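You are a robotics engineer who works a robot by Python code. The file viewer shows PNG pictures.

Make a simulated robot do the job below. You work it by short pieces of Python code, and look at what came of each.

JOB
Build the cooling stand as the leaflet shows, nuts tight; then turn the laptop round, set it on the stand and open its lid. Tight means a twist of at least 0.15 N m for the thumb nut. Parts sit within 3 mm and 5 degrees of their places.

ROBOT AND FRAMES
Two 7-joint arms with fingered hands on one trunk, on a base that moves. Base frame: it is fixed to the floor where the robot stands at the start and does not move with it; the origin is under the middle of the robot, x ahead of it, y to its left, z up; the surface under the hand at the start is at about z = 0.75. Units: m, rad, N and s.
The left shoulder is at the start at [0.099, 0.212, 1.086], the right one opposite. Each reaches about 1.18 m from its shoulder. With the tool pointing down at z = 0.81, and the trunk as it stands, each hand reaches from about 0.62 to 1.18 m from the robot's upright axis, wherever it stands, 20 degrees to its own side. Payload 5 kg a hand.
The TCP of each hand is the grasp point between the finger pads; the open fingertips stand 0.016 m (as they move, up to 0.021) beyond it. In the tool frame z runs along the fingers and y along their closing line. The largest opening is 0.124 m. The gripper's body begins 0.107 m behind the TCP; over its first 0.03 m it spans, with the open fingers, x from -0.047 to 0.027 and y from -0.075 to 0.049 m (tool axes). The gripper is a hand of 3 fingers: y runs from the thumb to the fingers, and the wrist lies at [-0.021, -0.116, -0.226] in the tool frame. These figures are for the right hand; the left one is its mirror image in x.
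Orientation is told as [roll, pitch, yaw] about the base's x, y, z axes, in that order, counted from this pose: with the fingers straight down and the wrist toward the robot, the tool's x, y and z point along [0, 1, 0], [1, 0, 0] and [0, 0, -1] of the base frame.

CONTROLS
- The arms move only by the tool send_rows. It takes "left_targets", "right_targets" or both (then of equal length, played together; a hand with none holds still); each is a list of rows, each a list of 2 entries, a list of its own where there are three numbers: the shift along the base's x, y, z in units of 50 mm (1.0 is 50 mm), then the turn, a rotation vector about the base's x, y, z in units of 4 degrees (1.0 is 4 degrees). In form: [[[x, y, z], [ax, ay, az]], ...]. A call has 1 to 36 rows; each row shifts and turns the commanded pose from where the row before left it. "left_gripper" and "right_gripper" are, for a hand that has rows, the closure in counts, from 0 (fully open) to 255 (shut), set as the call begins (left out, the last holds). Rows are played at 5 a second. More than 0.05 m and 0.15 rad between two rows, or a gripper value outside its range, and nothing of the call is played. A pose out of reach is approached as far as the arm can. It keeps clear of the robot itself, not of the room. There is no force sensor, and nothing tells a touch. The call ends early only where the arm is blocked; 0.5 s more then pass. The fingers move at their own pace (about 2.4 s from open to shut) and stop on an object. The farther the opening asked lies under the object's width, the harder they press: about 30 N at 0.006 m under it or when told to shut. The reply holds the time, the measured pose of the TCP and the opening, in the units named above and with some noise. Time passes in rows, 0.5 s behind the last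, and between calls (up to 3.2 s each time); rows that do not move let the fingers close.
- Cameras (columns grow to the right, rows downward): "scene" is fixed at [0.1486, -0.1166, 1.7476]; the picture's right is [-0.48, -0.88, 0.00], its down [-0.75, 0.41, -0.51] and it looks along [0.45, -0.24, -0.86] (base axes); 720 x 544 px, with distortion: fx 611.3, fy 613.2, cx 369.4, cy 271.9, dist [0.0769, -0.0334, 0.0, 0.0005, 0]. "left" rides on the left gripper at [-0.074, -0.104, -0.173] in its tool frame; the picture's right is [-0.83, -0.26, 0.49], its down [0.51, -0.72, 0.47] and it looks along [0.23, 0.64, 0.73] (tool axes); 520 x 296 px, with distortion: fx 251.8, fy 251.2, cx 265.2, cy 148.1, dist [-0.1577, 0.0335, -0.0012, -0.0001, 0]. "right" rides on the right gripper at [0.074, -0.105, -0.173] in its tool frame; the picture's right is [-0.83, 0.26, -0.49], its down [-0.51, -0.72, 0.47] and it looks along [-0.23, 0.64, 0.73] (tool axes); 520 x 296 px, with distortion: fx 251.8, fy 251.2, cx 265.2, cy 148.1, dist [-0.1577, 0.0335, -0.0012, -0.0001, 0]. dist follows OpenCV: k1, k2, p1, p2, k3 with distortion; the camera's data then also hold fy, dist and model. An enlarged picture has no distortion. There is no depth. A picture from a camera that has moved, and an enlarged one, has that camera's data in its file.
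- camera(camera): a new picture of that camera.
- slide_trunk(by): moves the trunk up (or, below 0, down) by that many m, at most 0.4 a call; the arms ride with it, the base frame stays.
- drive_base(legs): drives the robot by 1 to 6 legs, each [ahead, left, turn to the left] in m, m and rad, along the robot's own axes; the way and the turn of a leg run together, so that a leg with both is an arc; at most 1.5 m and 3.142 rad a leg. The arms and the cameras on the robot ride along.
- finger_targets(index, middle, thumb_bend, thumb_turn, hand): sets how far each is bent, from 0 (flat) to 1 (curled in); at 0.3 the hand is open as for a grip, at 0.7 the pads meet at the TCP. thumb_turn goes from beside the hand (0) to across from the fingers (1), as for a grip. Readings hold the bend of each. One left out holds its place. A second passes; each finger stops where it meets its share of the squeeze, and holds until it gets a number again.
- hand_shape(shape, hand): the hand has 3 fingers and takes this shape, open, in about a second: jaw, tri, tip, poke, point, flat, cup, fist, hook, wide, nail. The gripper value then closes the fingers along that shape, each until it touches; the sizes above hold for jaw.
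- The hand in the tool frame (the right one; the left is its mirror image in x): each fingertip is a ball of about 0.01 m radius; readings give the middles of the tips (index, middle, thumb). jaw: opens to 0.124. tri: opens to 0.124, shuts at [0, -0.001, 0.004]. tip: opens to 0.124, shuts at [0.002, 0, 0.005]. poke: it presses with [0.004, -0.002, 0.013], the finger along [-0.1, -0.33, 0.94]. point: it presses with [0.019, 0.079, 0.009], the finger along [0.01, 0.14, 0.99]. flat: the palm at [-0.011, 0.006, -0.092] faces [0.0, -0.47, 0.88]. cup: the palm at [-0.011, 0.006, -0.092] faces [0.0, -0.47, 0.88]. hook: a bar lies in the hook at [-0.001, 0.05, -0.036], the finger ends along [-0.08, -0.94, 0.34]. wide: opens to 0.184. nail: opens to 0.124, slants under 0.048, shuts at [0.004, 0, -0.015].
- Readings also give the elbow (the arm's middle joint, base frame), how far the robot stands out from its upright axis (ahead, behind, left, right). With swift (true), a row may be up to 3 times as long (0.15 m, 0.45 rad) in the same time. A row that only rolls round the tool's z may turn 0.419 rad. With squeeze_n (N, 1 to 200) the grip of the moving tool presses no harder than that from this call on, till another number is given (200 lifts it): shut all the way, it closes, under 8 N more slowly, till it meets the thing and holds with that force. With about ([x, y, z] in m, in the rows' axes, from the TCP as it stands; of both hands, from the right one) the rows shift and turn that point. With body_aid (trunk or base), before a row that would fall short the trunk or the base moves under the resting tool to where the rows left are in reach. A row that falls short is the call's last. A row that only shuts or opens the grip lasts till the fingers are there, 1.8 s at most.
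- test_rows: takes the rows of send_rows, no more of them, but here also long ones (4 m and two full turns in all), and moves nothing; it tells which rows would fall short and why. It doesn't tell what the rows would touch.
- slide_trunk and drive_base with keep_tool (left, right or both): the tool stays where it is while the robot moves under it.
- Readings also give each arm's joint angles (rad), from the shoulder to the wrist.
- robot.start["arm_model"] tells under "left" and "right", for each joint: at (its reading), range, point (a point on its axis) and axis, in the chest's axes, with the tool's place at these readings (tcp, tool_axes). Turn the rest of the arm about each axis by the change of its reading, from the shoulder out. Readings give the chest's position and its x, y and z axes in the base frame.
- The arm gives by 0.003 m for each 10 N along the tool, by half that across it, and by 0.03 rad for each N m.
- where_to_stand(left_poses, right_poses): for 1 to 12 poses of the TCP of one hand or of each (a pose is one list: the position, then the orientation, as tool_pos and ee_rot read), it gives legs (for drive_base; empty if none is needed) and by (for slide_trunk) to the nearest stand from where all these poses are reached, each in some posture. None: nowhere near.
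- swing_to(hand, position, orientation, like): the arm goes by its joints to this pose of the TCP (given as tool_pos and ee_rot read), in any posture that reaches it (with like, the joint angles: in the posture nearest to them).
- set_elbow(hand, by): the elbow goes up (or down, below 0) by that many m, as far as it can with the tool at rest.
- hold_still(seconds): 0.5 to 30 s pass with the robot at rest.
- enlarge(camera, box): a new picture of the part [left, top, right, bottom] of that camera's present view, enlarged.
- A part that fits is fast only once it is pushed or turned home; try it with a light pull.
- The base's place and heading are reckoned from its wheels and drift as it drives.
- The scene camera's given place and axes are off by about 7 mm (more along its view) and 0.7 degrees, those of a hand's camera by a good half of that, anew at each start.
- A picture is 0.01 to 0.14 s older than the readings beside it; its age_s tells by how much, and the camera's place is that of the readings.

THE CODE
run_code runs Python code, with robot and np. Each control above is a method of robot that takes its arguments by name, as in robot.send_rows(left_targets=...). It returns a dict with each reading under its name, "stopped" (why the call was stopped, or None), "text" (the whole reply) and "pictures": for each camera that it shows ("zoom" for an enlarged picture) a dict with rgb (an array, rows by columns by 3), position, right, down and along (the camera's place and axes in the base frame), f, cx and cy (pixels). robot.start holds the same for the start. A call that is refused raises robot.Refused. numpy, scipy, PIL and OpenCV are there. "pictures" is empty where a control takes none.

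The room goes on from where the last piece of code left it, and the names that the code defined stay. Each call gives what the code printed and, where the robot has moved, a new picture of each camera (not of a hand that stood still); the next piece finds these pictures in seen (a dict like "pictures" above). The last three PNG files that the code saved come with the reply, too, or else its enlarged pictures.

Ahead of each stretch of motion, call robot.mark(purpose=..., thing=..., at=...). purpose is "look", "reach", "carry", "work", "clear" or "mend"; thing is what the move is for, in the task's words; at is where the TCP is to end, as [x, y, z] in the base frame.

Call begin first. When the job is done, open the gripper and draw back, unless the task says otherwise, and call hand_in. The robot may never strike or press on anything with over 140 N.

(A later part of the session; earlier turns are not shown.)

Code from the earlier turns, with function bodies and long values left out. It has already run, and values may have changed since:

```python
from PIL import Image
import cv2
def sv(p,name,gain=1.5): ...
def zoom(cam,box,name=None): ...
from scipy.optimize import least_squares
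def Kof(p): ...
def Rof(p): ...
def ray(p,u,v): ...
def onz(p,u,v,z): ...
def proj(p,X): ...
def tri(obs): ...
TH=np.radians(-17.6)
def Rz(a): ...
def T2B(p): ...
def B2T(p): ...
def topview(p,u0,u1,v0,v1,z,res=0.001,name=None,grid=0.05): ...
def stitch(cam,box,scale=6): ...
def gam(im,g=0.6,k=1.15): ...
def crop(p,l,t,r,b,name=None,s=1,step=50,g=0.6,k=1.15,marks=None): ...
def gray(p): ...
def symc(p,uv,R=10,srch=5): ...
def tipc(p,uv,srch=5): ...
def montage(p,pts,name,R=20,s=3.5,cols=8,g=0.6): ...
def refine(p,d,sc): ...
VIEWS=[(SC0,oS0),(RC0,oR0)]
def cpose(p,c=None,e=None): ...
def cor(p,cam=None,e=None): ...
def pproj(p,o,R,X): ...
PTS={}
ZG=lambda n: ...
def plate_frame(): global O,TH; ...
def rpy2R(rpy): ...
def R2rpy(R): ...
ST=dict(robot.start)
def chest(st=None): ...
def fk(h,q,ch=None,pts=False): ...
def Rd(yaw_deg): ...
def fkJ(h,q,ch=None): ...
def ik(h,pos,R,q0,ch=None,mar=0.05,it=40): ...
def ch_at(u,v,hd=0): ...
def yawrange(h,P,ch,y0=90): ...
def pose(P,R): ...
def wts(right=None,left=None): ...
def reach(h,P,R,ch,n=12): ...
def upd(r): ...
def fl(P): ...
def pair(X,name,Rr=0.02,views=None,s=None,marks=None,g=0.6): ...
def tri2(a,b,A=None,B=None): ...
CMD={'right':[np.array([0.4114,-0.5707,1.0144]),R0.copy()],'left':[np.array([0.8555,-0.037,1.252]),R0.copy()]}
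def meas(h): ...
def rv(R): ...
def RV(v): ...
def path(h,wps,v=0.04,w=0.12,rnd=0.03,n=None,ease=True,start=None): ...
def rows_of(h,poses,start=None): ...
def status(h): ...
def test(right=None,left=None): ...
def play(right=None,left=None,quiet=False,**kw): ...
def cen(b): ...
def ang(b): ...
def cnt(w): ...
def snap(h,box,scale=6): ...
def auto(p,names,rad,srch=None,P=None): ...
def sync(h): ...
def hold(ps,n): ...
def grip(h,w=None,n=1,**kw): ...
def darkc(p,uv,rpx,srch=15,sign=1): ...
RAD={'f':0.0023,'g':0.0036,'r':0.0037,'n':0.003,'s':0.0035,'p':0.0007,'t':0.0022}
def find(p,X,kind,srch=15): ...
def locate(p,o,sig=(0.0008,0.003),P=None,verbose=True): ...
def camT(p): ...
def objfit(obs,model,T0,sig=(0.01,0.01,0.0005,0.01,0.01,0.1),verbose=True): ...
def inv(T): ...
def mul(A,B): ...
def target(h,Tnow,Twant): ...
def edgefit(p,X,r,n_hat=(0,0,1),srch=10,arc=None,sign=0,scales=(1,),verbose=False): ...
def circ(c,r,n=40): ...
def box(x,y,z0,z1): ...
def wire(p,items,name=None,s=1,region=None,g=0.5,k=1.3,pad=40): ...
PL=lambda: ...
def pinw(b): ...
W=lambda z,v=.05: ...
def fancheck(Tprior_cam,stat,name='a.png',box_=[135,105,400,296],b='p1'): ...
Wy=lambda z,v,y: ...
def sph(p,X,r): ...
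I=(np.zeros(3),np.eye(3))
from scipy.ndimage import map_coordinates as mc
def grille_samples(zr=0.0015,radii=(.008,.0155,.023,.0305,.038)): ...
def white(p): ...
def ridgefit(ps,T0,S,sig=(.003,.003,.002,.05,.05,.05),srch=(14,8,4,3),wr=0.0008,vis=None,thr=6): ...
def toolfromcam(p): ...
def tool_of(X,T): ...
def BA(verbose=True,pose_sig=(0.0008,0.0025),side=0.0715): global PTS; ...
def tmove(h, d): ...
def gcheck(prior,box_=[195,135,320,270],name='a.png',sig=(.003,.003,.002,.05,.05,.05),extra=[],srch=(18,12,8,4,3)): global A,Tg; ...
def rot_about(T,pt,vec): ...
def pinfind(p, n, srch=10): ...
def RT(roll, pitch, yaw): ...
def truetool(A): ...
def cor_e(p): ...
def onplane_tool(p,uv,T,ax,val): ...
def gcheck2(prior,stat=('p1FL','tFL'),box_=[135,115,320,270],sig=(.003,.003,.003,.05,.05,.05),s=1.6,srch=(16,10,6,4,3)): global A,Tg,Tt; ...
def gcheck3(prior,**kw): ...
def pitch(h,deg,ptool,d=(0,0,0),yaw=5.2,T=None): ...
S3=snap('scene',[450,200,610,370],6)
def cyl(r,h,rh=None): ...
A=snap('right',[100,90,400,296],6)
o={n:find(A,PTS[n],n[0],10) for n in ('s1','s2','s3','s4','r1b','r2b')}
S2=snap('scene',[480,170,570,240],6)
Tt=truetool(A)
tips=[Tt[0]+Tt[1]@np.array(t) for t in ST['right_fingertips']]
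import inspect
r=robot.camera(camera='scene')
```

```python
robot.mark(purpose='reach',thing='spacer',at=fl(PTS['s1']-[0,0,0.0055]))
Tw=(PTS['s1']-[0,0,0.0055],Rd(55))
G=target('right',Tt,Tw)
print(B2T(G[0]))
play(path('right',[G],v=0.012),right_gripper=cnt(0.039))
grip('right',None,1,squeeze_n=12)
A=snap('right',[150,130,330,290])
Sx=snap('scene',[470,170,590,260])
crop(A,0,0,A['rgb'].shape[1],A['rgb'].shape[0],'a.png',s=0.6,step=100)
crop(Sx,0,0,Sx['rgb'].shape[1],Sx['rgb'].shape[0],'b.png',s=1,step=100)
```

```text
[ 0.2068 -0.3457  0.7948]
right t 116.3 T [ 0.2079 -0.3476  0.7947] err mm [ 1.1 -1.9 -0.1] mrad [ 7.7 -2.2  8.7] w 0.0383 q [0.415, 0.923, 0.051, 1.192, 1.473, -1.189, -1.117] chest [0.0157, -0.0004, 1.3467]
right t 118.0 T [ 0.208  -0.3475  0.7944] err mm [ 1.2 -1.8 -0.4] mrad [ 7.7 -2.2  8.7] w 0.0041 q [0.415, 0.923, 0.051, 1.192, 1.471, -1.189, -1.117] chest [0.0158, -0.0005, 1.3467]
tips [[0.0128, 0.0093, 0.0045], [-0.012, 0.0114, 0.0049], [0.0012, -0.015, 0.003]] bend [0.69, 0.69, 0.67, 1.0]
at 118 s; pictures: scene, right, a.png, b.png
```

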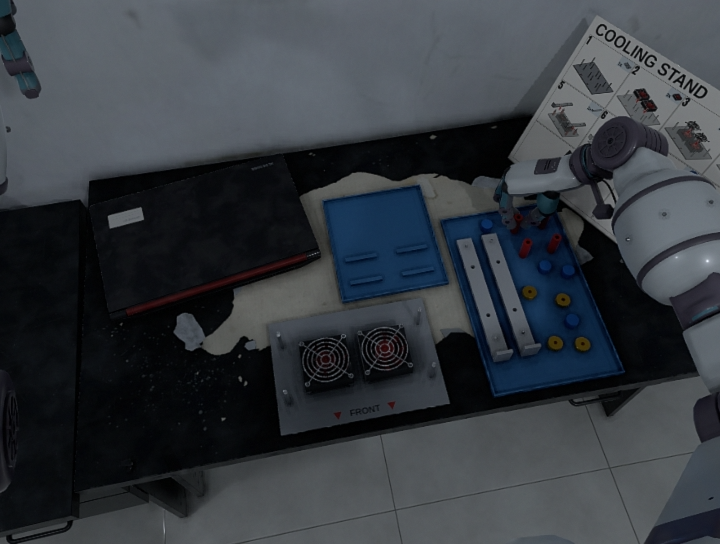

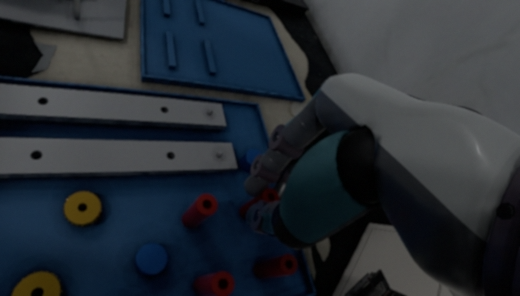

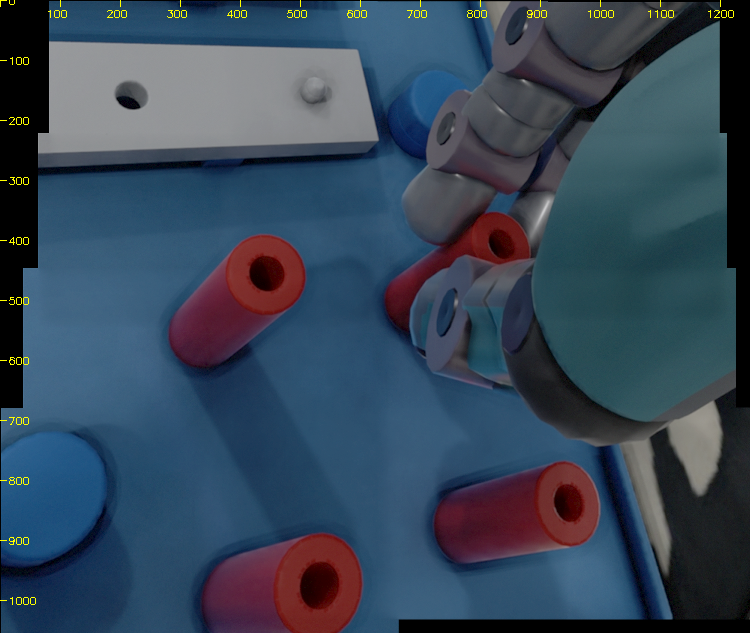

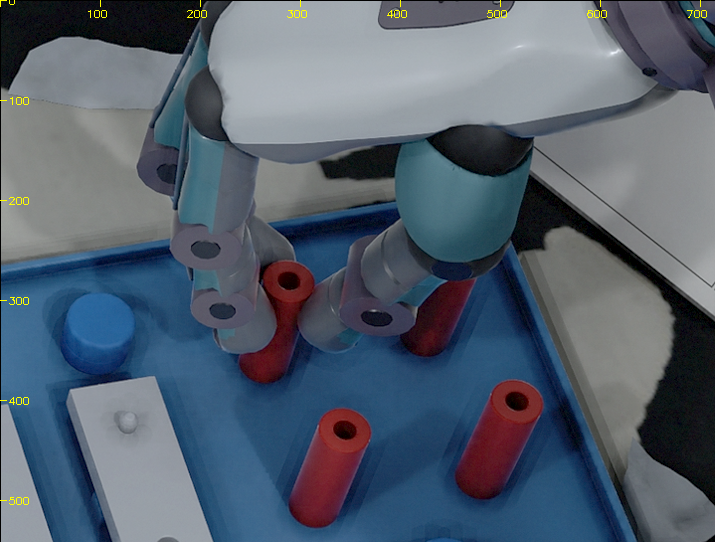

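```python
P0=CMD['right'][0].copy()
Hs=PTS['tBL']+[0,0,0.0395+0.007]
robot.mark(purpose='carry',thing='spacer',at=fl(PTS['tBL']+[0,0,-0.024]))
ps=path('right',[(P0+[0,0,0.03],Rd(55)),(T2B([0.19,-0.29,0.885]),Rd(55)),(Hs+Rz(TH)@[0.01,-0.04,0.02],Rd(55)),(Hs,Rd(55))],v=0.04,rnd=0.02)
print(len(ps),test(ps))
play(hold(ps,1))
A=snap('right',[60,60,330,296])
Sx=snap('scene',[240,270,350,420])
crop(A,0,0,A['rgb'].shape[1],A['rgb'].shape[0],'a.png',s=0.5,step=100)
crop(Sx,0,0,Sx['rgb'].shape[1],Sx['rgb'].shape[0],'b.png',s=1,step=100)
print(ST['right_fingertips'])
```

```text
16 every row is in reach
right fingertips at the last pose, as now bent (base frame): [[0.59, -0.169, 0.862], [0.607, -0.187, 0.862], [0.578, -0.193, 0.864]]
right t 121.9 T [0.0502 0.1185 0.8664] err mm [-0.  -1.5 -0.6] mrad [ 5.4 -6.2  2.2] w 0.004 q [0.466, 0.644, -0.354, 2.047, 0.766, -1.269, -0.066] chest [0.0155, -0.0006, 1.3468]
[[0.0126, 0.0075, 0.0054], [-0.0125, 0.0102, 0.0041], [-0.0004, -0.0137, 0.0032]]
at 122 s; pictures: scene, right, a.png, b.png
```

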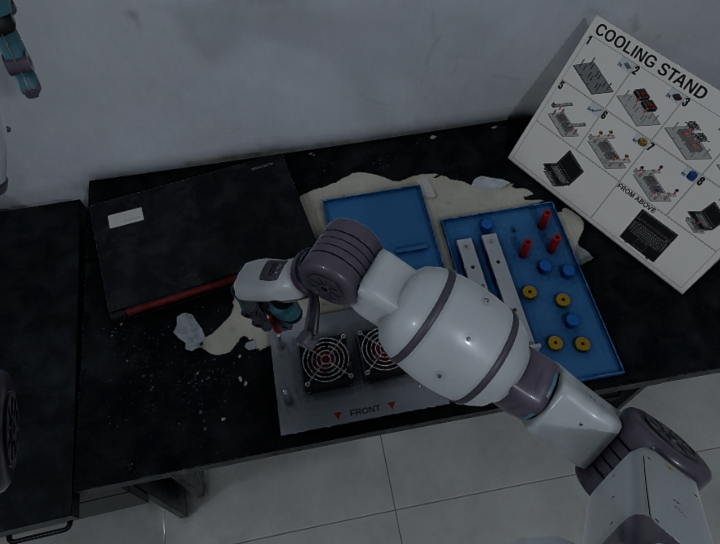

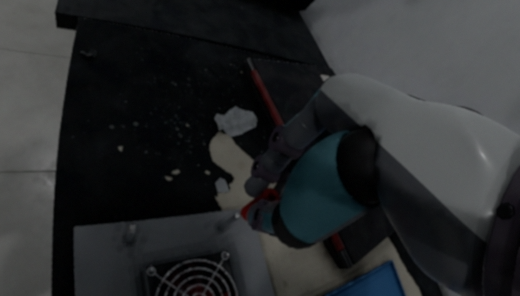

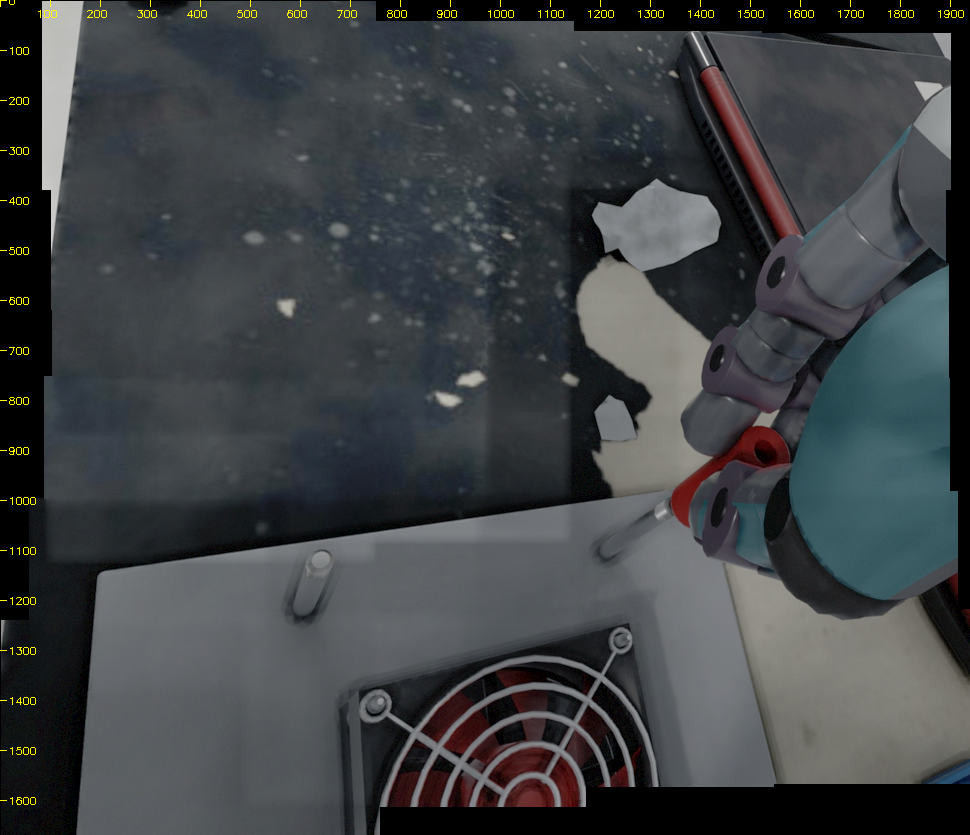

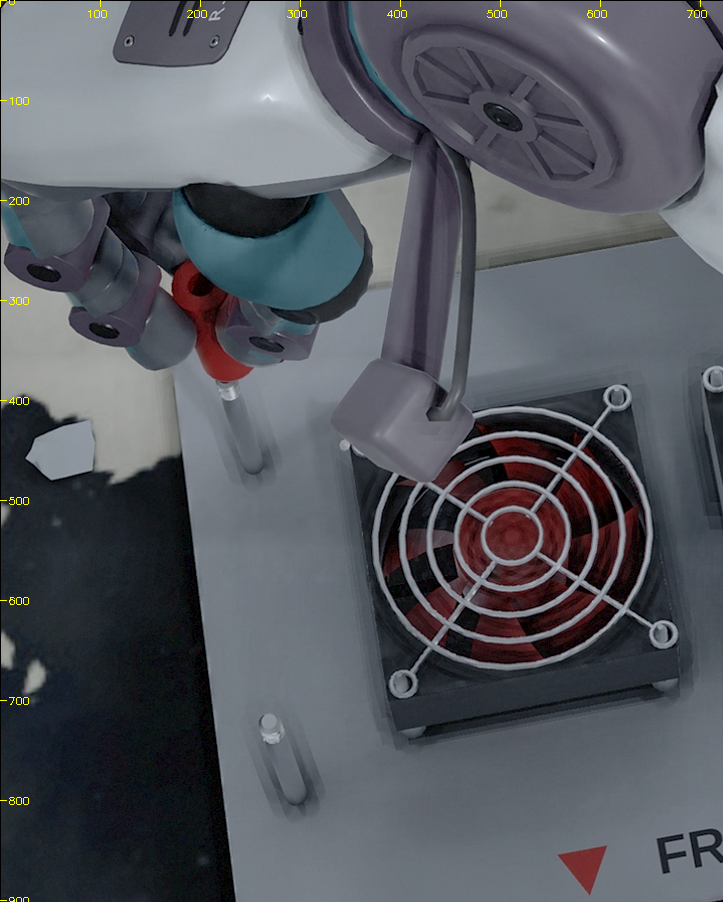

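```python
print(RAD)
o={n:proj(cor(A),PTS[n]) for n in ['tBL','tFL','p1BL','p1FL']}
o2={n:pinfind(A,n) for n in o}
print(o,o2)
montage(A,o2,'a.png',R=30,s=4,cols=4)
a=crop(A,1280,820,1620,1100,None,s=2.5,step=50); b=crop(Sx,140,240,300,490,None,s=2.8,step=50)
Image.fromarray(np.hstack([a[:700],b[:700]])).save('b.png')
```

```text
{'f': 0.0023, 'g': 0.0036, 'r': 0.0037, 'n': 0.003, 's': 0.0035, 'p': 0.0007, 't': 0.002}
{'tBL': array([1346.7891,  999.1846]), 'tFL': array([ 638.4772, 1107.5768]), 'p1BL': array([1258.0252, 1264.5725]), 'p1FL': array([ 757.1526, 1392.3012])} {'tBL': array([1340.0391,  988.1846]), 'tFL': array([ 642.7272, 1106.8268]), 'p1BL': array([1258.0252, 1273.3225]), 'p1FL': array([ 760.4026, 1401.3012])}
at 122 s; pictures: a.png, b.png
```

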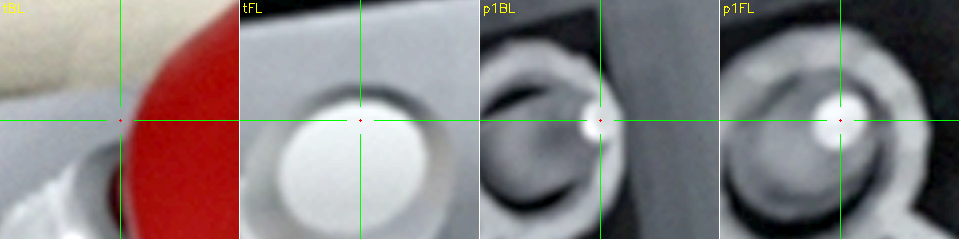

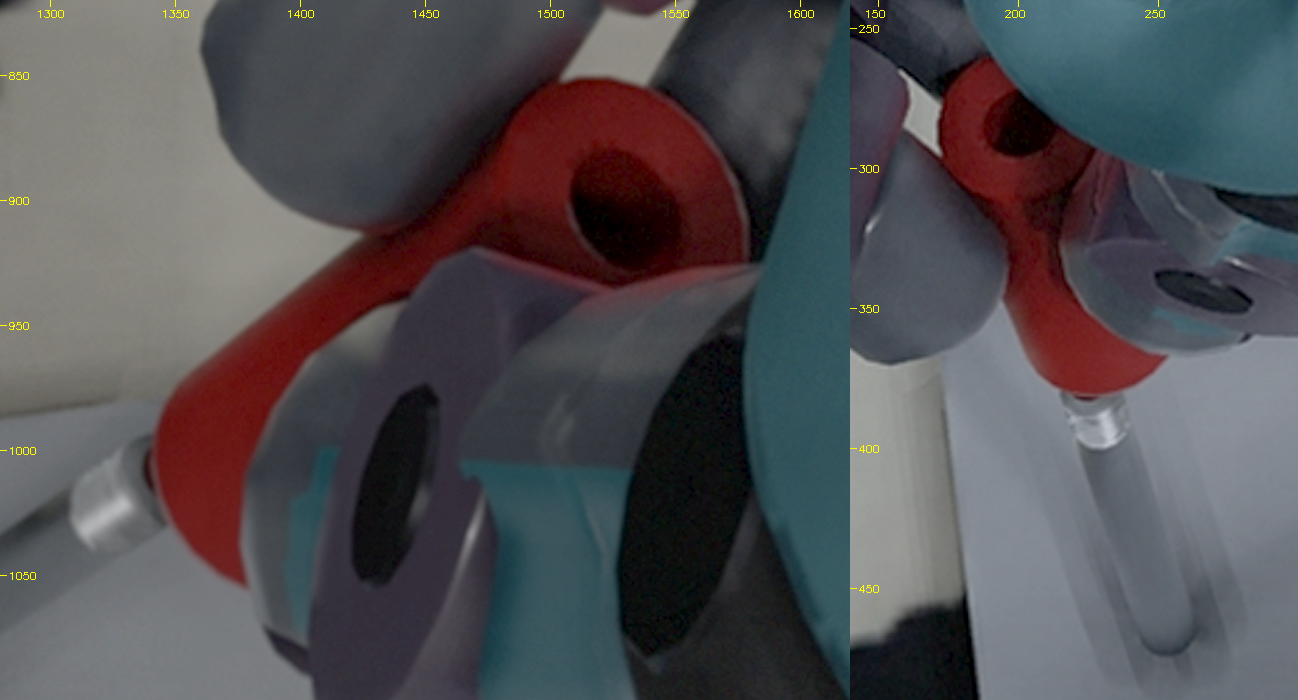

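```python
def chan(p,kind):
    k='ch_'+kind
    if k not in p:
        a=cv2.GaussianBlur(p['rgb'].astype(np.float32),(0,0),1.0); R_,G_,B_=a[...,0],a[...,1],a[...,2]; s=R_+G_+B_+12
        p[k]={'red':lambda:(R_-(G_+B_)/2)/s,'yellow':lambda:((R_+G_)/2-B_)/s,'blue':lambda:(B_-R_)/s,'log':lambda:np.log(s)*0.5,'dark':lambda:-np.log(s)*0.5,'notblue':lambda:-(B_-R_)/s}[kind]().astype(np.float32)
    return p[k]
def cylcurves(r,h,rh=None,ch='red',hch='log',top=True):
    # origin = top centre; returns per view: points, outward directions, channel
    def fn(c):  # c camera in object frame
        out=[]; az=np.arctan2(c[1],c[0]); d=np.hypot(c[0],c[1]); da=np.arccos(min(1,r/max(d,1e-6)))
        def ring(a,rr,z,sg=1): n=np.c_[np.cos(a),np.sin(a),0*a]; return n*rr+[0,0,z],np.c_[-np.sin(a),np.cos(a),0*a],sg*n
        if top: out.append((*ring(az+np.linspace(da,2*np.pi-da,36),r,0),ch))
        out.append((*ring(az+np.linspace(-da,da,36),r,-h),ch))
        m=max(2,int(h/0.002))
        for s in (-1,1):
            n=np.array([np.cos(az+s*da),np.sin(az+s*da),0]); out.append((n*r+np.outer(np.linspace(-h,0,m),[0,0,1]),np.tile([0,0,1.],(m,1)),np.tile(n,(m,1)),ch))
        if rh: out.append((*ring(np.linspace(0,2*np.pi,24,endpoint=False),rh,0,-1),hch))
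        return out
    return fn
def curvefit(ps,T0,fn,sig=(.003,.003,.002,.03,.03,1e-4),srch=(0.003,0.0015,0.0007,0.0005),thr=0.04,vis=None,verbose=True,keep=None,Tinit=None):
    T=Tinit or T0
    for sr in srch:
        data=[]
        for k,p in enumerate(ps):
            oo,Rc=camT(p)
            for Pn,Tn,Nn,ch in fn(T[1].T@(oo-T[0])):
                X=T[0]+Pn@T[1].T; uv=pproj(p,oo,Rc,X); t=pproj(p,oo,Rc,X+1e-4*Tn@T[1].T)-uv; o_=pproj(p,oo,Rc,X+1e-4*Nn@T[1].T)-uv
                t/=np.linalg.norm(t,axis=1)[:,None]+1e-12; N=np.c_[t[:,1],-t[:,0]]; N*=np.where((N*o_).sum(1)<0,-1,1)[:,None]
                R_=max(2.5,sr*p['f']/np.mean((X-oo)@Rc[:,2])); s_=np.arange(-R_,R_+.01,.25); g=chan(p,ch.strip('|'))
                Q=uv[:,None]+s_[None,:,None]*N[:,None]
                sm=lambda D:mc(g,[(Q+D[:,None])[...,1],(Q+D[:,None])[...,0]],order=1,mode='nearest')
                gn=sm(-1.5*N)-sm(1.5*N); gt=sm(-1.5*t)-sm(1.5*t)
                if ch[0]=='|': gn=np.abs(gn)
                j=gn.argmax(1); ii=np.arange(len(j))
                ok=(gn[ii,j]>thr)&(np.abs(gt[ii,j])<0.3*gn[ii,j])&(j>0)&(j<len(s_)-1)&(uv[:,0]>3)&(uv[:,1]>3)&(uv[:,0]<g.shape[1]-3)&(uv[:,1]<g.shape[0]-3)
                if vis is not None and vis[k] is not None: ok&=vis[k](uv)
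                if ok.any(): data.append((k,p,oo,Rc,Pn[ok],Q[ii,j][ok],N[ok]))
        def f(e):
            t,R=T0[0]+e[:3],RV(e[3:])@T0[1]
            return np.r_[np.concatenate([((pproj(p,oo,Rc,t+Pn@R.T)-Q)*N).sum(1)/2 for k,p,oo,Rc,Pn,Q,N in data]),e/np.array(sig)]
        s=least_squares(f,np.r_[T[0]-T0[0],rv(T[1]@T0[1].T)],x_scale=0.001,loss='cauchy',f_scale=0.7); T=(T0[0]+s.x[:3],RV(s.x[3:])@T0[1])
    global LASTFIT; LASTFIT=data
    if verbose: print('fit T',B2T(T[0]),'rot deg',np.degrees(rv(Rz(TH).T@T[1])).round(2),'n',[sum(len(d[4]) for d in data if d[0]==k) for k in range(len(ps))],'med res px',(2*np.median(np.abs(s.fun[:-6]))).round(2))
    return T
def showfit(ps,items,name,pad=40,H=520,edges=True):
    ims=[]
    for k,p in enumerate(ps):
        q=cor(p); al=np.vstack([proj(q,T[0]+np.array(L)@T[1].T) for T,Ls,col in items for L in Ls]); reg=np.round([*(al.min(0)-pad),*(al.max(0)+pad)]); s=min(H/(reg[3]-reg[1]),750/(reg[2]-reg[0]))
        im=wire(p,items,None,s=s,region=reg)
        if edges:
            for d in LASTFIT:
                if d[1] is p:
                    for m in d[5]: cv2.circle(im,(int(round((m[0]-reg[0])*s)),int(round((m[1]-reg[1])*s))),1,(255,255,0),-1)
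        ims.append(np.pad(im,((0,H+2-im.shape[0]),(0,4),(0,0))))
    Image.fromarray(np.hstack(ims)).save(name)
def studfind(p,n,srch=14): return edgefit(p,PTS[n],0.002,srch=srch,sign=-1)
SP=cylcurves(0.008,0.045,0.0035)
locate(A,{'tFL':studfind(A,'tFL'),'p1BL':pinfind(A,'p1BL'),'p1FL':pinfind(A,'p1FL')})
locate(Sx,{'tFL':studfind(Sx,'tFL',4),'p1BR':pinfind(Sx,'p1BR',4),'p1FL':pinfind(Sx,'p1FL',4),'p1FR':pinfind(Sx,'p1FR',4)},sig=(0.0003,0.0005))
Tt=truetool(A); print(B2T(Tt[0]))
Ts=curvefit([A,Sx],(Tt[0]+[0,0,0.0055],Rz(TH)),SP)
print('bottom',B2T(Ts[0]+Ts[1]@[0,0,-0.045]),'stud',B2T(PTS['tBL']))
showfit([A,Sx],[(Ts,cyl(0.008,0.045,0.0035),(0,255,0)),((PTS['tBL'],Rz(TH)),cyl(0.003,0.0645,0.002),(0,200,255))],'a.png')
```

```text
view e [ 0.0002 -0.0011 -0.0008  0.0017 -0.0002  0.0012] res px {'tFL': 0.5, 'p1BL': 0.7, 'p1FL': 1.1}
view e [ 0.0001  0.0001 -0.0001 -0.0003  0.0005  0.0005] res px {'tFL': 2.3, 'p1BR': 2.2, 'p1FL': 0.9, 'p1FR': 2.0}
[0.0517 0.1185 0.8673]
fit T [0.0526 0.1183 0.8736] rot deg [-1.98 -0.34  0.  ] n [82, 58] med res px 0.91
bottom [0.0529 0.1168 0.8286] stud [0.0502 0.1201 0.8205]
at 122 s; pictures: a.png
```

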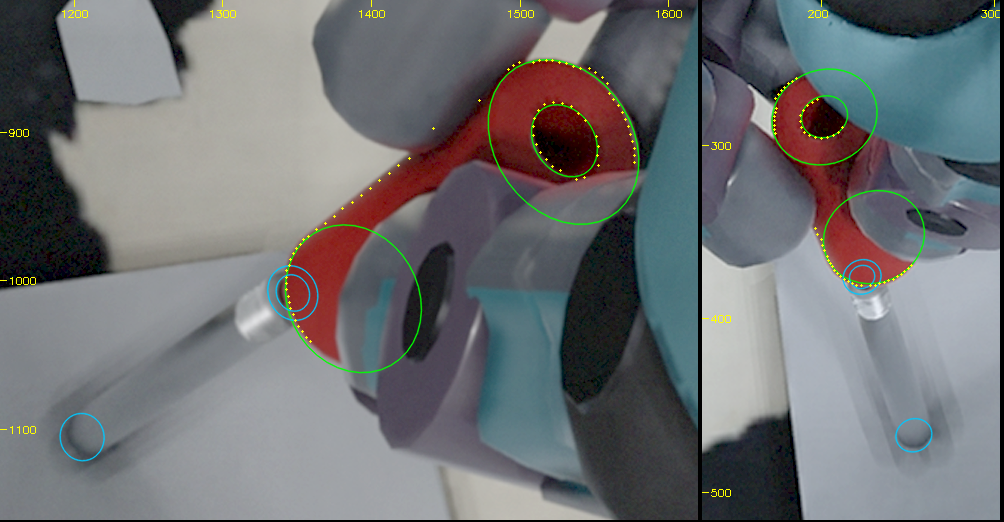

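```python
def relocS(Sx,names,srch=4):
    locate(Sx,{n:(studfind(Sx,n,srch) if n[0]=='t' else pinfind(Sx,n,srch)) for n in names},sig=(0.0003,0.0005))
def relocA(A,names,srch=14):
    A.pop('e',None); locate(A,{n:(studfind(A,n,srch) if n[0]=='t' else pinfind(A,n,srch)) for n in names})
Tw=(PTS['tBL']+[0,0,0.045+0.0025],Rz(TH))
G=target('right',Ts,Tw)
play(hold(path('right',[G],v=0.005,n=2),1))
A=snap('right',[90,160,310,296]); Sx=snap('scene',[240,290,360,420])
relocA(A,['tFL','p1BL','p1FL']); relocS(Sx,['tFL','p1BR','p1FL','p1FR'])
Ts=curvefit([A,Sx],Tw,SP)
print('bottom',B2T(Ts[0]+Ts[1]@[0,0,-0.045]),'stud',B2T(PTS['tBL']))
showfit([A,Sx],[(Ts,cyl(0.008,0.045,0.0035),(0,255,0)),((PTS['tBL'],Rz(TH)),cyl(0.003,0.0645,0.002),(0,200,255))],'a.png')
```

```text
right t 122.6 T [0.0492 0.1193 0.8632] err mm [ 1.4 -2.7  1.8] mrad [ 5.2 -3.2  2.5] w 0.004 q [0.447, 0.644, -0.342, 2.04, 0.789, -1.236, -0.079] chest [0.0156, -0.0005, 1.3467]
view e [-0.0001  0.     -0.0004 -0.0004 -0.0008  0.0005] res px {'tFL': 0.5, 'p1BL': 0.4, 'p1FL': 0.8}
view e [ 0.0001  0.0001 -0.0001 -0.0003  0.0004  0.0005] res px {'tFL': 2.3, 'p1BR': 2.3, 'p1FL': 0.9, 'p1FR': 2.2}
fit T [0.0504 0.1198 0.8685] rot deg [-0.06 -0.03  0.  ] n [80, 65] med res px 0.69
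bottom [0.0504 0.1197 0.8235] stud [0.0502 0.1201 0.8205]
at 123 s; pictures: scene, right, a.png
```

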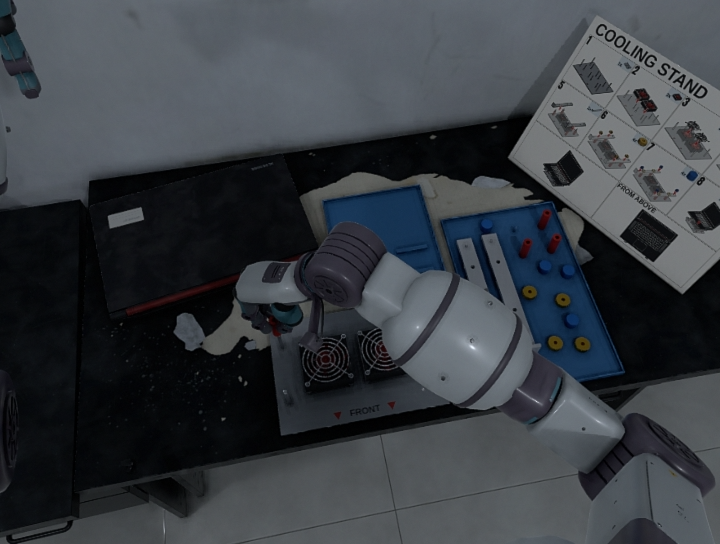

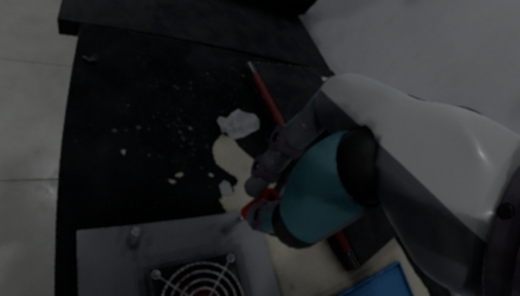

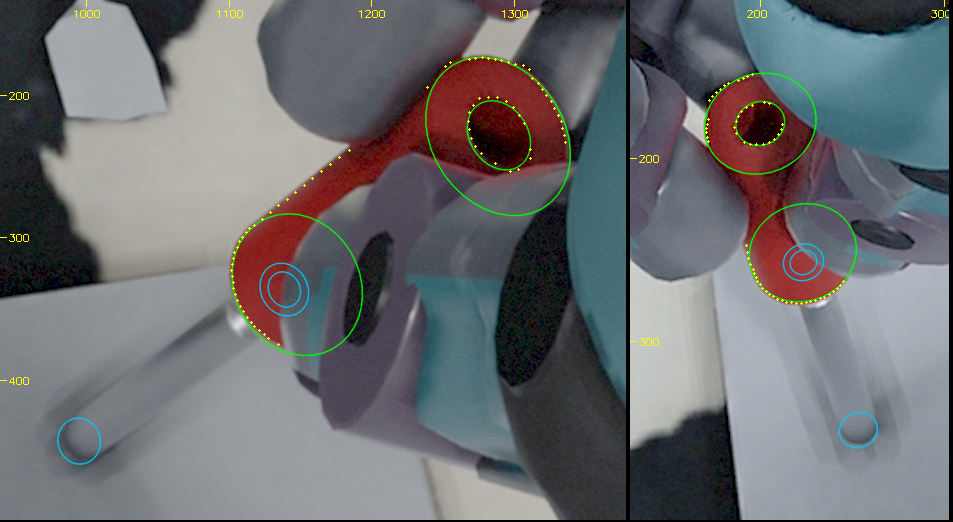

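```python
def down(h,dz,v=0.012,n=None,d=(0,0),nh=0,**kw):
    return play(**{h:hold(path(h,[tmove(h,[d[0],d[1],-dz])],v=v,n=n),nh)},**kw)
down('right',0.012,n=3)
Sx=snap('scene',[240,290,360,420])
crop(Sx,100,100,400,400,'a.png',s=2)
print(ST['right_fingertips'])
```

```text
right t 123.6 T [0.0486 0.12   0.8501] err mm [ 0.8 -2.   0.7] mrad [2.8 2.1 0.6] w 0.004 q [0.428, 0.63, -0.339, 2.023, 0.778, -1.22, -0.098] chest [0.0153, -0.0001, 1.3471]
[[0.0126, 0.0075, 0.0054], [-0.0125, 0.0102, 0.0041], [-0.0004, -0.0137, 0.0032]]
at 124 s; pictures: scene, right, a.png
```

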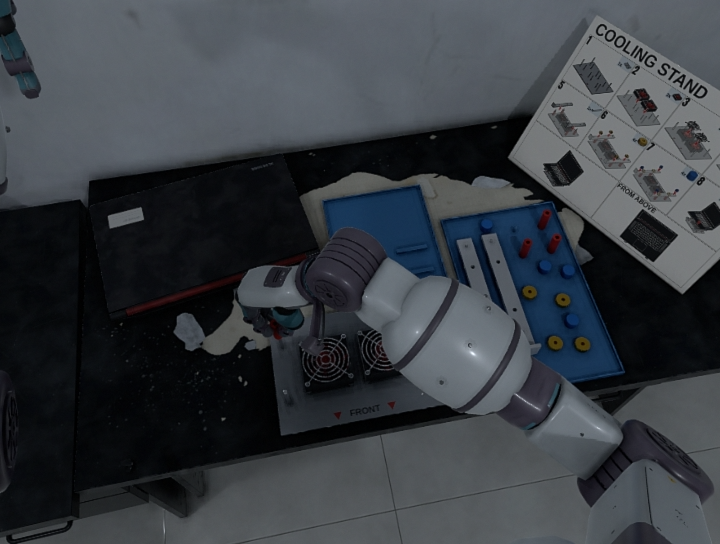

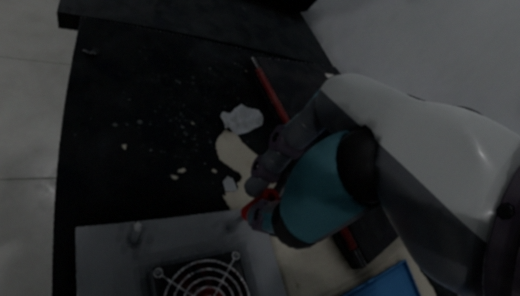

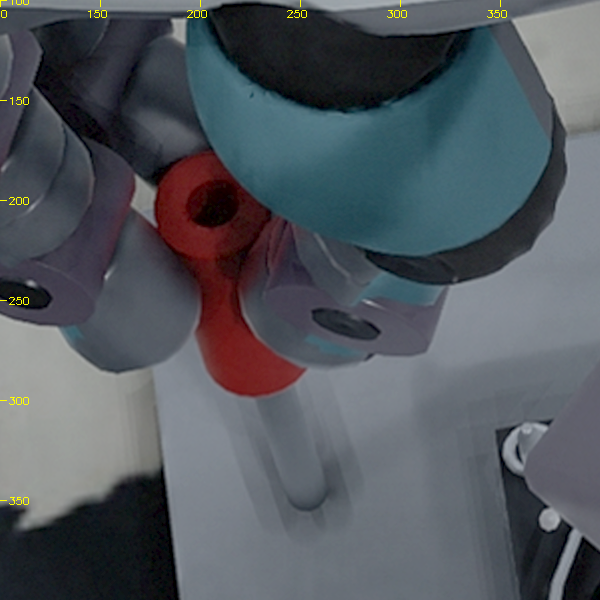

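```python
S4=snap('scene',[490,195,590,275])
def checkpart(S,n,fn,ch=None):
    return curvefit([S],(PTS[n].copy(),Rz(TH)),fn,sig=(.004,.004,1e-4,1e-3,1e-3,1e-4))
for n in ['s2','s3','s4']:
    print(n,B2T(PTS[n])); checkpart(S4,n,SP)
down('right',0.042,v=0.015)
grip('right',0.034,2)
robot.mark(purpose='clear',thing='spacer',at=fl(PTS['tBL']+[0,0,0.04]))
```

```text
s2 [ 0.2085 -0.4018  0.7993]
fit T [ 0.2085 -0.4019  0.7993] rot deg [-0.01 -0.02 -0.  ] n [140] med res px 0.76
s3 [ 0.1533 -0.3469  0.7993]
fit T [ 0.1536 -0.3469  0.7993] rot deg [-0.01 -0.03 -0.  ] n [138] med res px 0.76
s4 [ 0.1535 -0.4018  0.7993]
fit T [ 0.1536 -0.402   0.7993] rot deg [-0.01 -0.02 -0.  ] n [138] med res px 0.75
right t 125.0 T [0.0483 0.1202 0.8086] err mm [ 0.5 -1.9  1.2] mrad [3.9 0.1 5.5] w 0.004 q [0.396, 0.616, -0.36, 1.963, 0.756, -1.145, -0.136] chest [0.0151, -0.0001, 1.3471]
right t 126.5 T [0.0484 0.1203 0.809 ] err mm [ 0.6 -1.7  1.6] mrad [ 5.8 -2.4  3.5] w 0.0347 q [0.396, 0.616, -0.36, 1.963, 0.756, -1.145, -0.136] chest [0.0151, 0.0, 1.3471]
tips [[0.0124, 0.0257, 0.0054], [-0.0119, 0.0272, 0.0041], [-0.0001, -0.0295, 0.0039]] bend [0.59, 0.59, 0.58, 1.0]
at 127 s; pictures: scene, right, 977_zoom.png
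```

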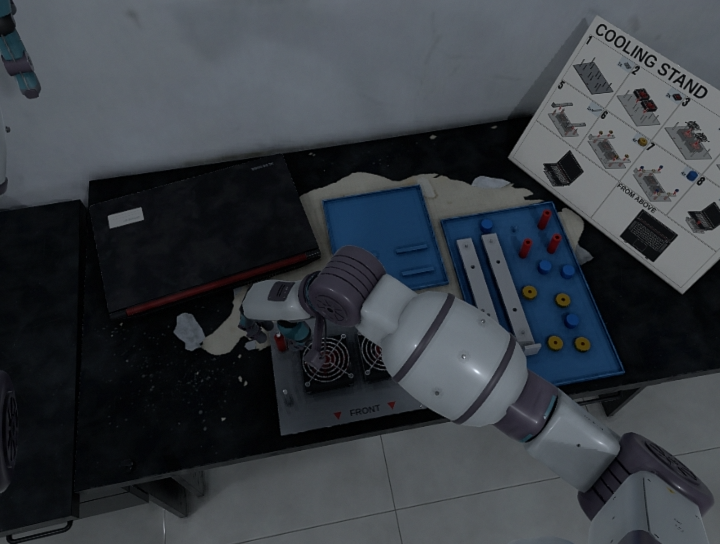

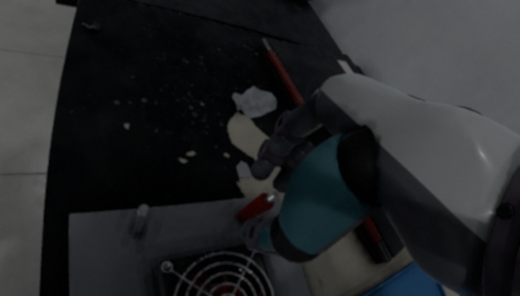

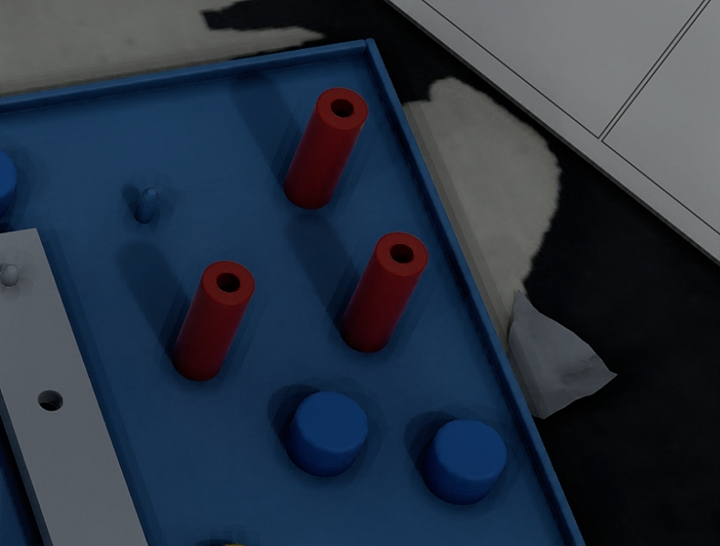

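```python
def get_spacer(n,yaw=55,off=(-0.0012,0.0015,0.0005)):
    P0,Rn=CMD['right']; G=PTS[n]-[0,0,0.0055]+Rz(TH)@np.array(off)
    robot.mark(purpose='reach',thing='spacer',at=fl(G))
    up=np.r_[P0[:2],0.86]; ab=np.r_[G[:2],0.845]
    d=(G-P0)*[1,1,0]; d/=np.linalg.norm(d)
    ps=path('right',[(up,Rn),(up+0.04*d+[0,0,0.012],Rn),(ab-0.04*d+[0,0,0.025],Rd(yaw)),(ab,Rd(yaw))],v=0.04,rnd=0.015,ease=True)
    ps+=path('right',[(G,Rd(yaw))],v=0.016,start=ps[-1])
    print(len(ps),test(ps)[:40])
    play(ps,right_gripper=cnt(0.038))
get_spacer('s3')
A=snap('right',[150,150,330,290])
Ts=curvefit([A],(PTS['s3'].copy(),Rz(TH)),SP,sig=(.004,.004,1e-4,1e-3,1e-3,1e-4))
print('spacer in tool',1000*tool_of(Ts[0],truetool(A)))
```

```text
21 every row is in reach
right fingertips a
right t 131.2 T [ 0.1535 -0.3474  0.794 ] err mm [ 1.4 -1.9 -0.3] mrad [ 4.6 -5.7 -0.8] w 0.0379 q [0.194, 0.962, 0.15, 1.361, 1.524, -1.129, -1.059] chest [0.0155, -0.0001, 1.3466]
fit T [ 0.1555 -0.3471  0.7957] rot deg [ 0.24  0.07 -0.  ] n [133] med res px 0.4
spacer in tool [-0.5845  1.1934 -2.813 ]
at 131 s; pictures: scene, right, 992_zoom.png, 993_zoom.png, 994_zoom.png
```

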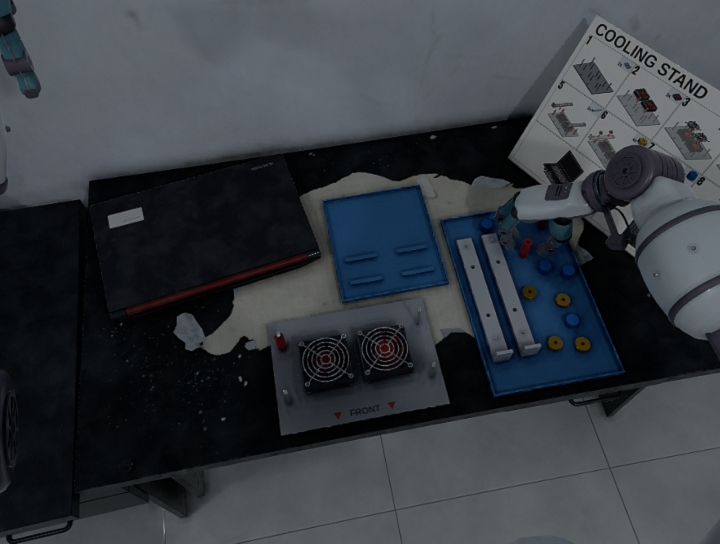

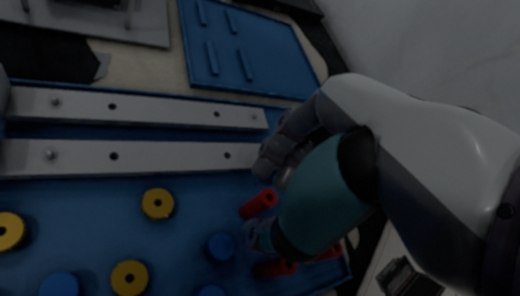

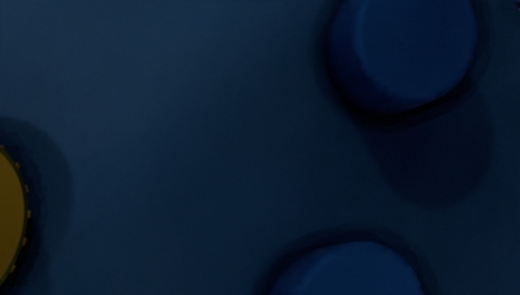

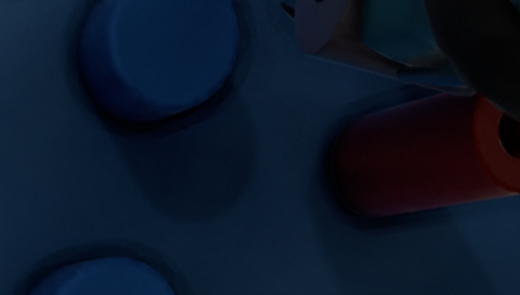

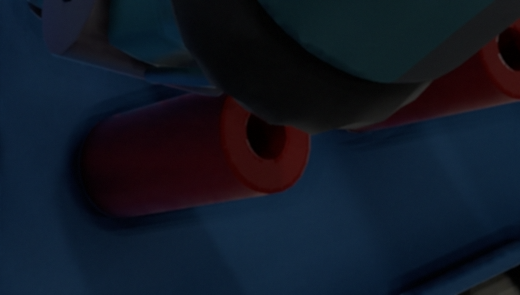

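```python
src=inspect.getsource(curvefit)
src=src.replace("return np.r_[np.concatenate([((pproj(p,oo,Rc,t+Pn@R.T)-Q)*N).sum(1)/2 for k,p,oo,Rc,Pn,Q,N in data]),e/np.array(sig)]",
"r=np.concatenate([((pproj(p,oo,Rc,t+Pn@R.T)-Q)*N).sum(1)/2 for k,p,oo,Rc,Pn,Q,N in data]); return np.r_[np.sign(r)*0.7*np.sqrt(np.log1p((r/0.7)**2)),e/np.array(sig)]").replace(",loss='cauchy',f_scale=0.7","")
exec(src); CURVEFIT_SRC=src
def carry_spacer(stud,yaw=55,off=(-0.002,0.0025,0)):
    P0,Rn=CMD['right']; Hs=PTS[stud]+[0,0,0.0395+0.007]+Rz(TH)@np.array(off)
    robot.mark(purpose='carry',thing='spacer',at=fl(PTS[stud]+[0,0,-0.02]))
    d=(Hs-P0)*[1,1,0]; d/=np.linalg.norm(d)
    ps=path('right',[(P0+[0,0,0.018],Rn)],v=0.01,n=2)
    ps+=path('right',[(P0+[0,0,0.055],Rn),(np.r_[(P0+0.06*d)[:2],0.885],Rn),(Hs-0.04*d+[0,0,0.02],Rd(yaw)),(Hs,Rd(yaw))],v=0.04,rnd=0.02,start=ps[-1])
    print(len(ps),test(ps)[:40]); play(hold(ps,1)); print(ST['right_fingertips'])
def sbox(X,r=45):
    uv=proj(cor(seen['scene'],'scene'),X); return [int(uv[0]-r),int(uv[1]-r),int(uv[0]+r),int(uv[1]+r)]
def look_spacer(stud,hn,sn,hbox,sbx,T0=None):
    global A,Sx,Ts
    A=snap('right',hbox); Sx=snap('scene',sbx)
    relocA(A,hn); 
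    if sn: relocS(Sx,sn)
    Ts=curvefit([A,Sx],T0 or (truetool(A)[0]+[0,0,0.006],Rz(TH)),SP)
    print('bottom-stud mm',(1000*Rz(TH).T@(Ts[0]+Ts[1]@[0,0,-0.045]-PTS[stud])).round(1))
    showfit([A,Sx],[(Ts,cyl(0.008,0.045,0.0035),(0,255,0)),((PTS[stud],Rz(TH)),cyl(0.003,0.0645,0.002),(0,200,255))],'a.png')
grip('right',None,1,squeeze_n=12)
carry_spacer('tFL')
```

```text
right t 133.5 T [ 0.1533 -0.3474  0.7941] err mm [ 1.2 -1.9 -0.2] mrad [ 5.2 -4.8  0.2] w 0.0057 q [0.194, 0.962, 0.15, 1.361, 1.522, -1.129, -1.058] chest [0.0155, 0.0, 1.3466]
tips [[0.0118, 0.0096, 0.0051], [-0.0134, 0.0109, 0.0049], [-0.0005, -0.0142, 0.0028]] bend [0.7, 0.7, 0.67, 1.0]
18 every row is in reach
right fingertips a
right t 137.6 T [-0.0523  0.121   0.8681] err mm [-0.5 -1.6  1.1] mrad [ 5.7 -7.6  7.1] w 0.0058 q [0.291, 0.661, -0.349, 2.274, 0.649, -1.292, 0.042] chest [0.0149, 0.0, 1.347]
[[0.0118, 0.0096, 0.0051], [-0.0137, 0.01, 0.0046], [-0.0005, -0.0142, 0.0028]]
at 138 s; pictures: scene, right
```

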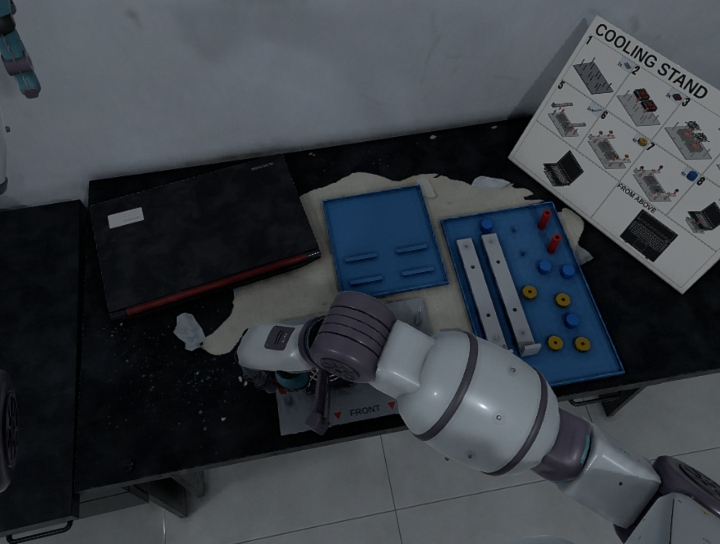

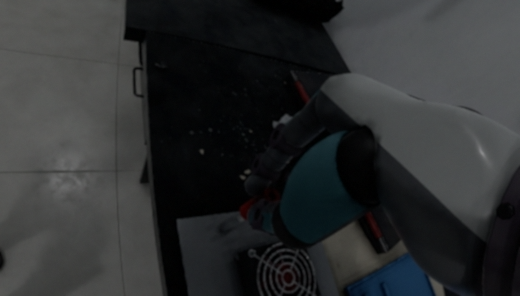

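```python
A=snap('right',[170,160,330,296]); Sx=snap('scene',[240,350,360,440])
a=crop(A,0,0,A['rgb'].shape[1],A['rgb'].shape[0],'a.png',s=0.9,step=100,marks=[proj(cor(A),PTS[n]) for n in ['tFL','p1FL','p1BL','p1FR']])
b=crop(Sx,0,0,Sx['rgb'].shape[1],Sx['rgb'].shape[0],'b.png',s=1.3,step=100,marks=[proj(cor(Sx),PTS[n]) for n in ['tFL']])
```

```text
at 138 s; pictures: a.png, b.png
```

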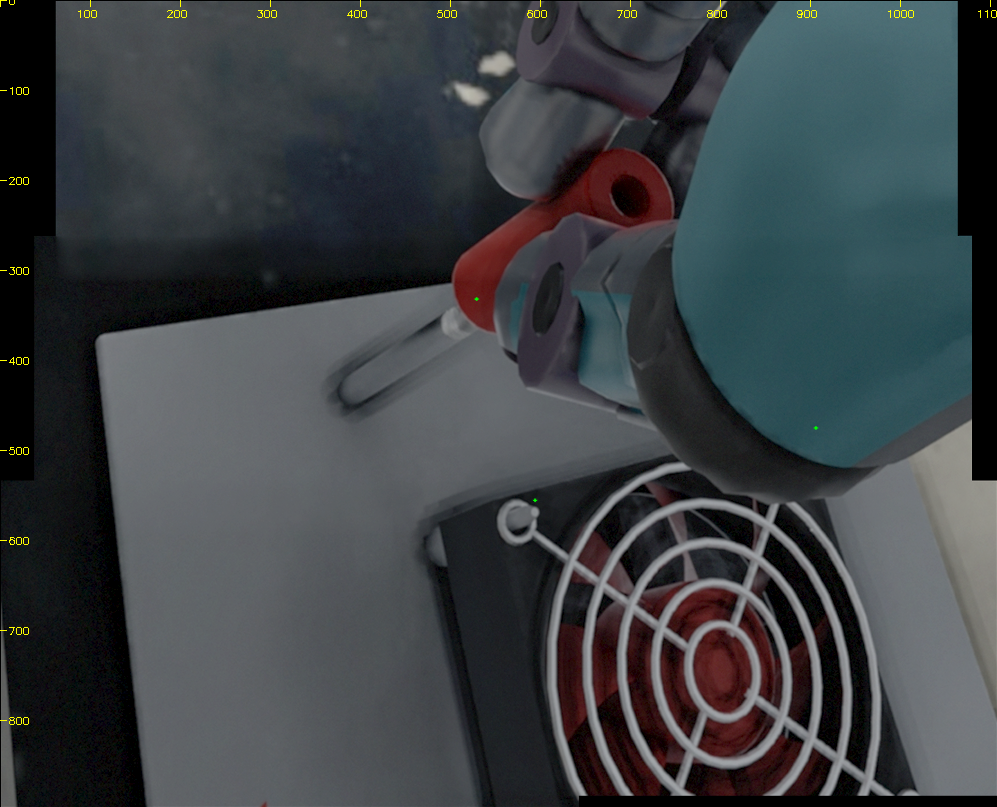

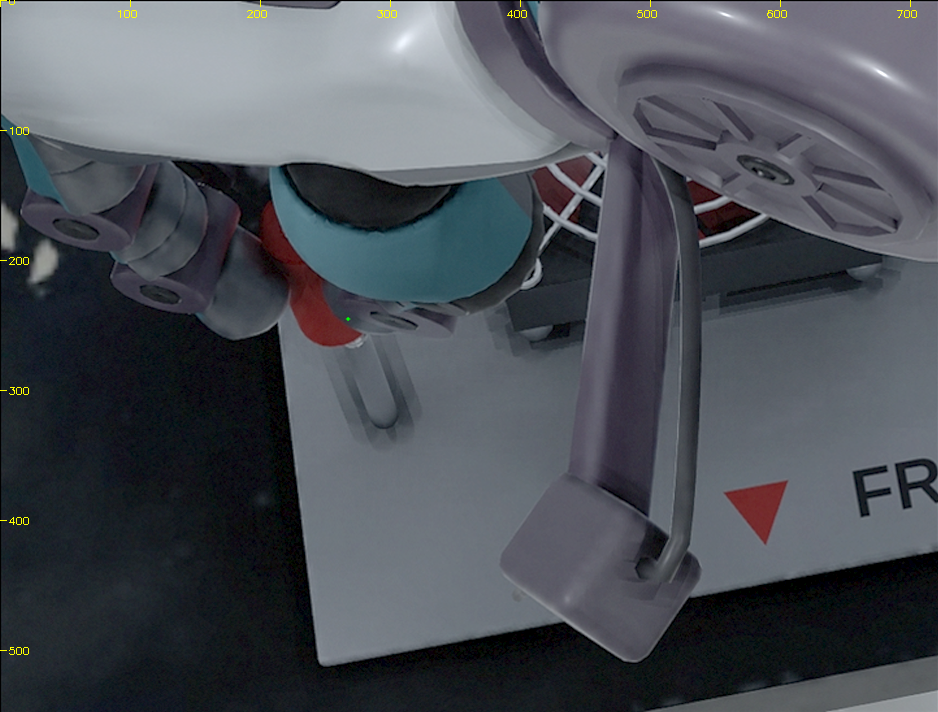

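```python
A=snap('right',[170,160,335,296])
print({n:proj(cor(A),PTS[n]) for n in ['p1FL','p1FR']},A['rgb'].shape)
relocA(A,['p1FL'],16)
SXE=np.array([0.0001,0.0001,-0.0001,-0.0003,0.0004,0.0005]); Sx['e']=SXE
Ts=curvefit([A,Sx],(truetool(A)[0]+[0,0,0.005],Rz(TH)),SP)
def rep(stud):
    print('bottom-stud mm',(1000*Rz(TH).T@(Ts[0]+Ts[1]@[0,0,-0.045]-PTS[stud])).round(1))
    showfit([A,Sx],[(Ts,cyl(0.008,0.045,0.0035),(0,255,0)),((PTS[stud],Rz(TH)),cyl(0.003,0.0645,0.002)+[circ((0,0,-0.008),0.003)],(0,200,255))],'a.png')
rep('tFL')
```

```text
{'p1FL': array([594.0335, 555.3475]), 'p1FR': array([ 708.4981, 1053.4622])} (897, 1143, 3)
view e [-0.     -0.0009  0.0004  0.0037 -0.      0.0002] res px {'p1FL': 0.1}
fit T [-0.0495  0.122   0.8743] rot deg [-0.09  0.9   0.  ] n [85, 31] med res px 0.72
bottom-stud mm [-0.4  1.9  8.8]
at 138 s; pictures: a.png
```

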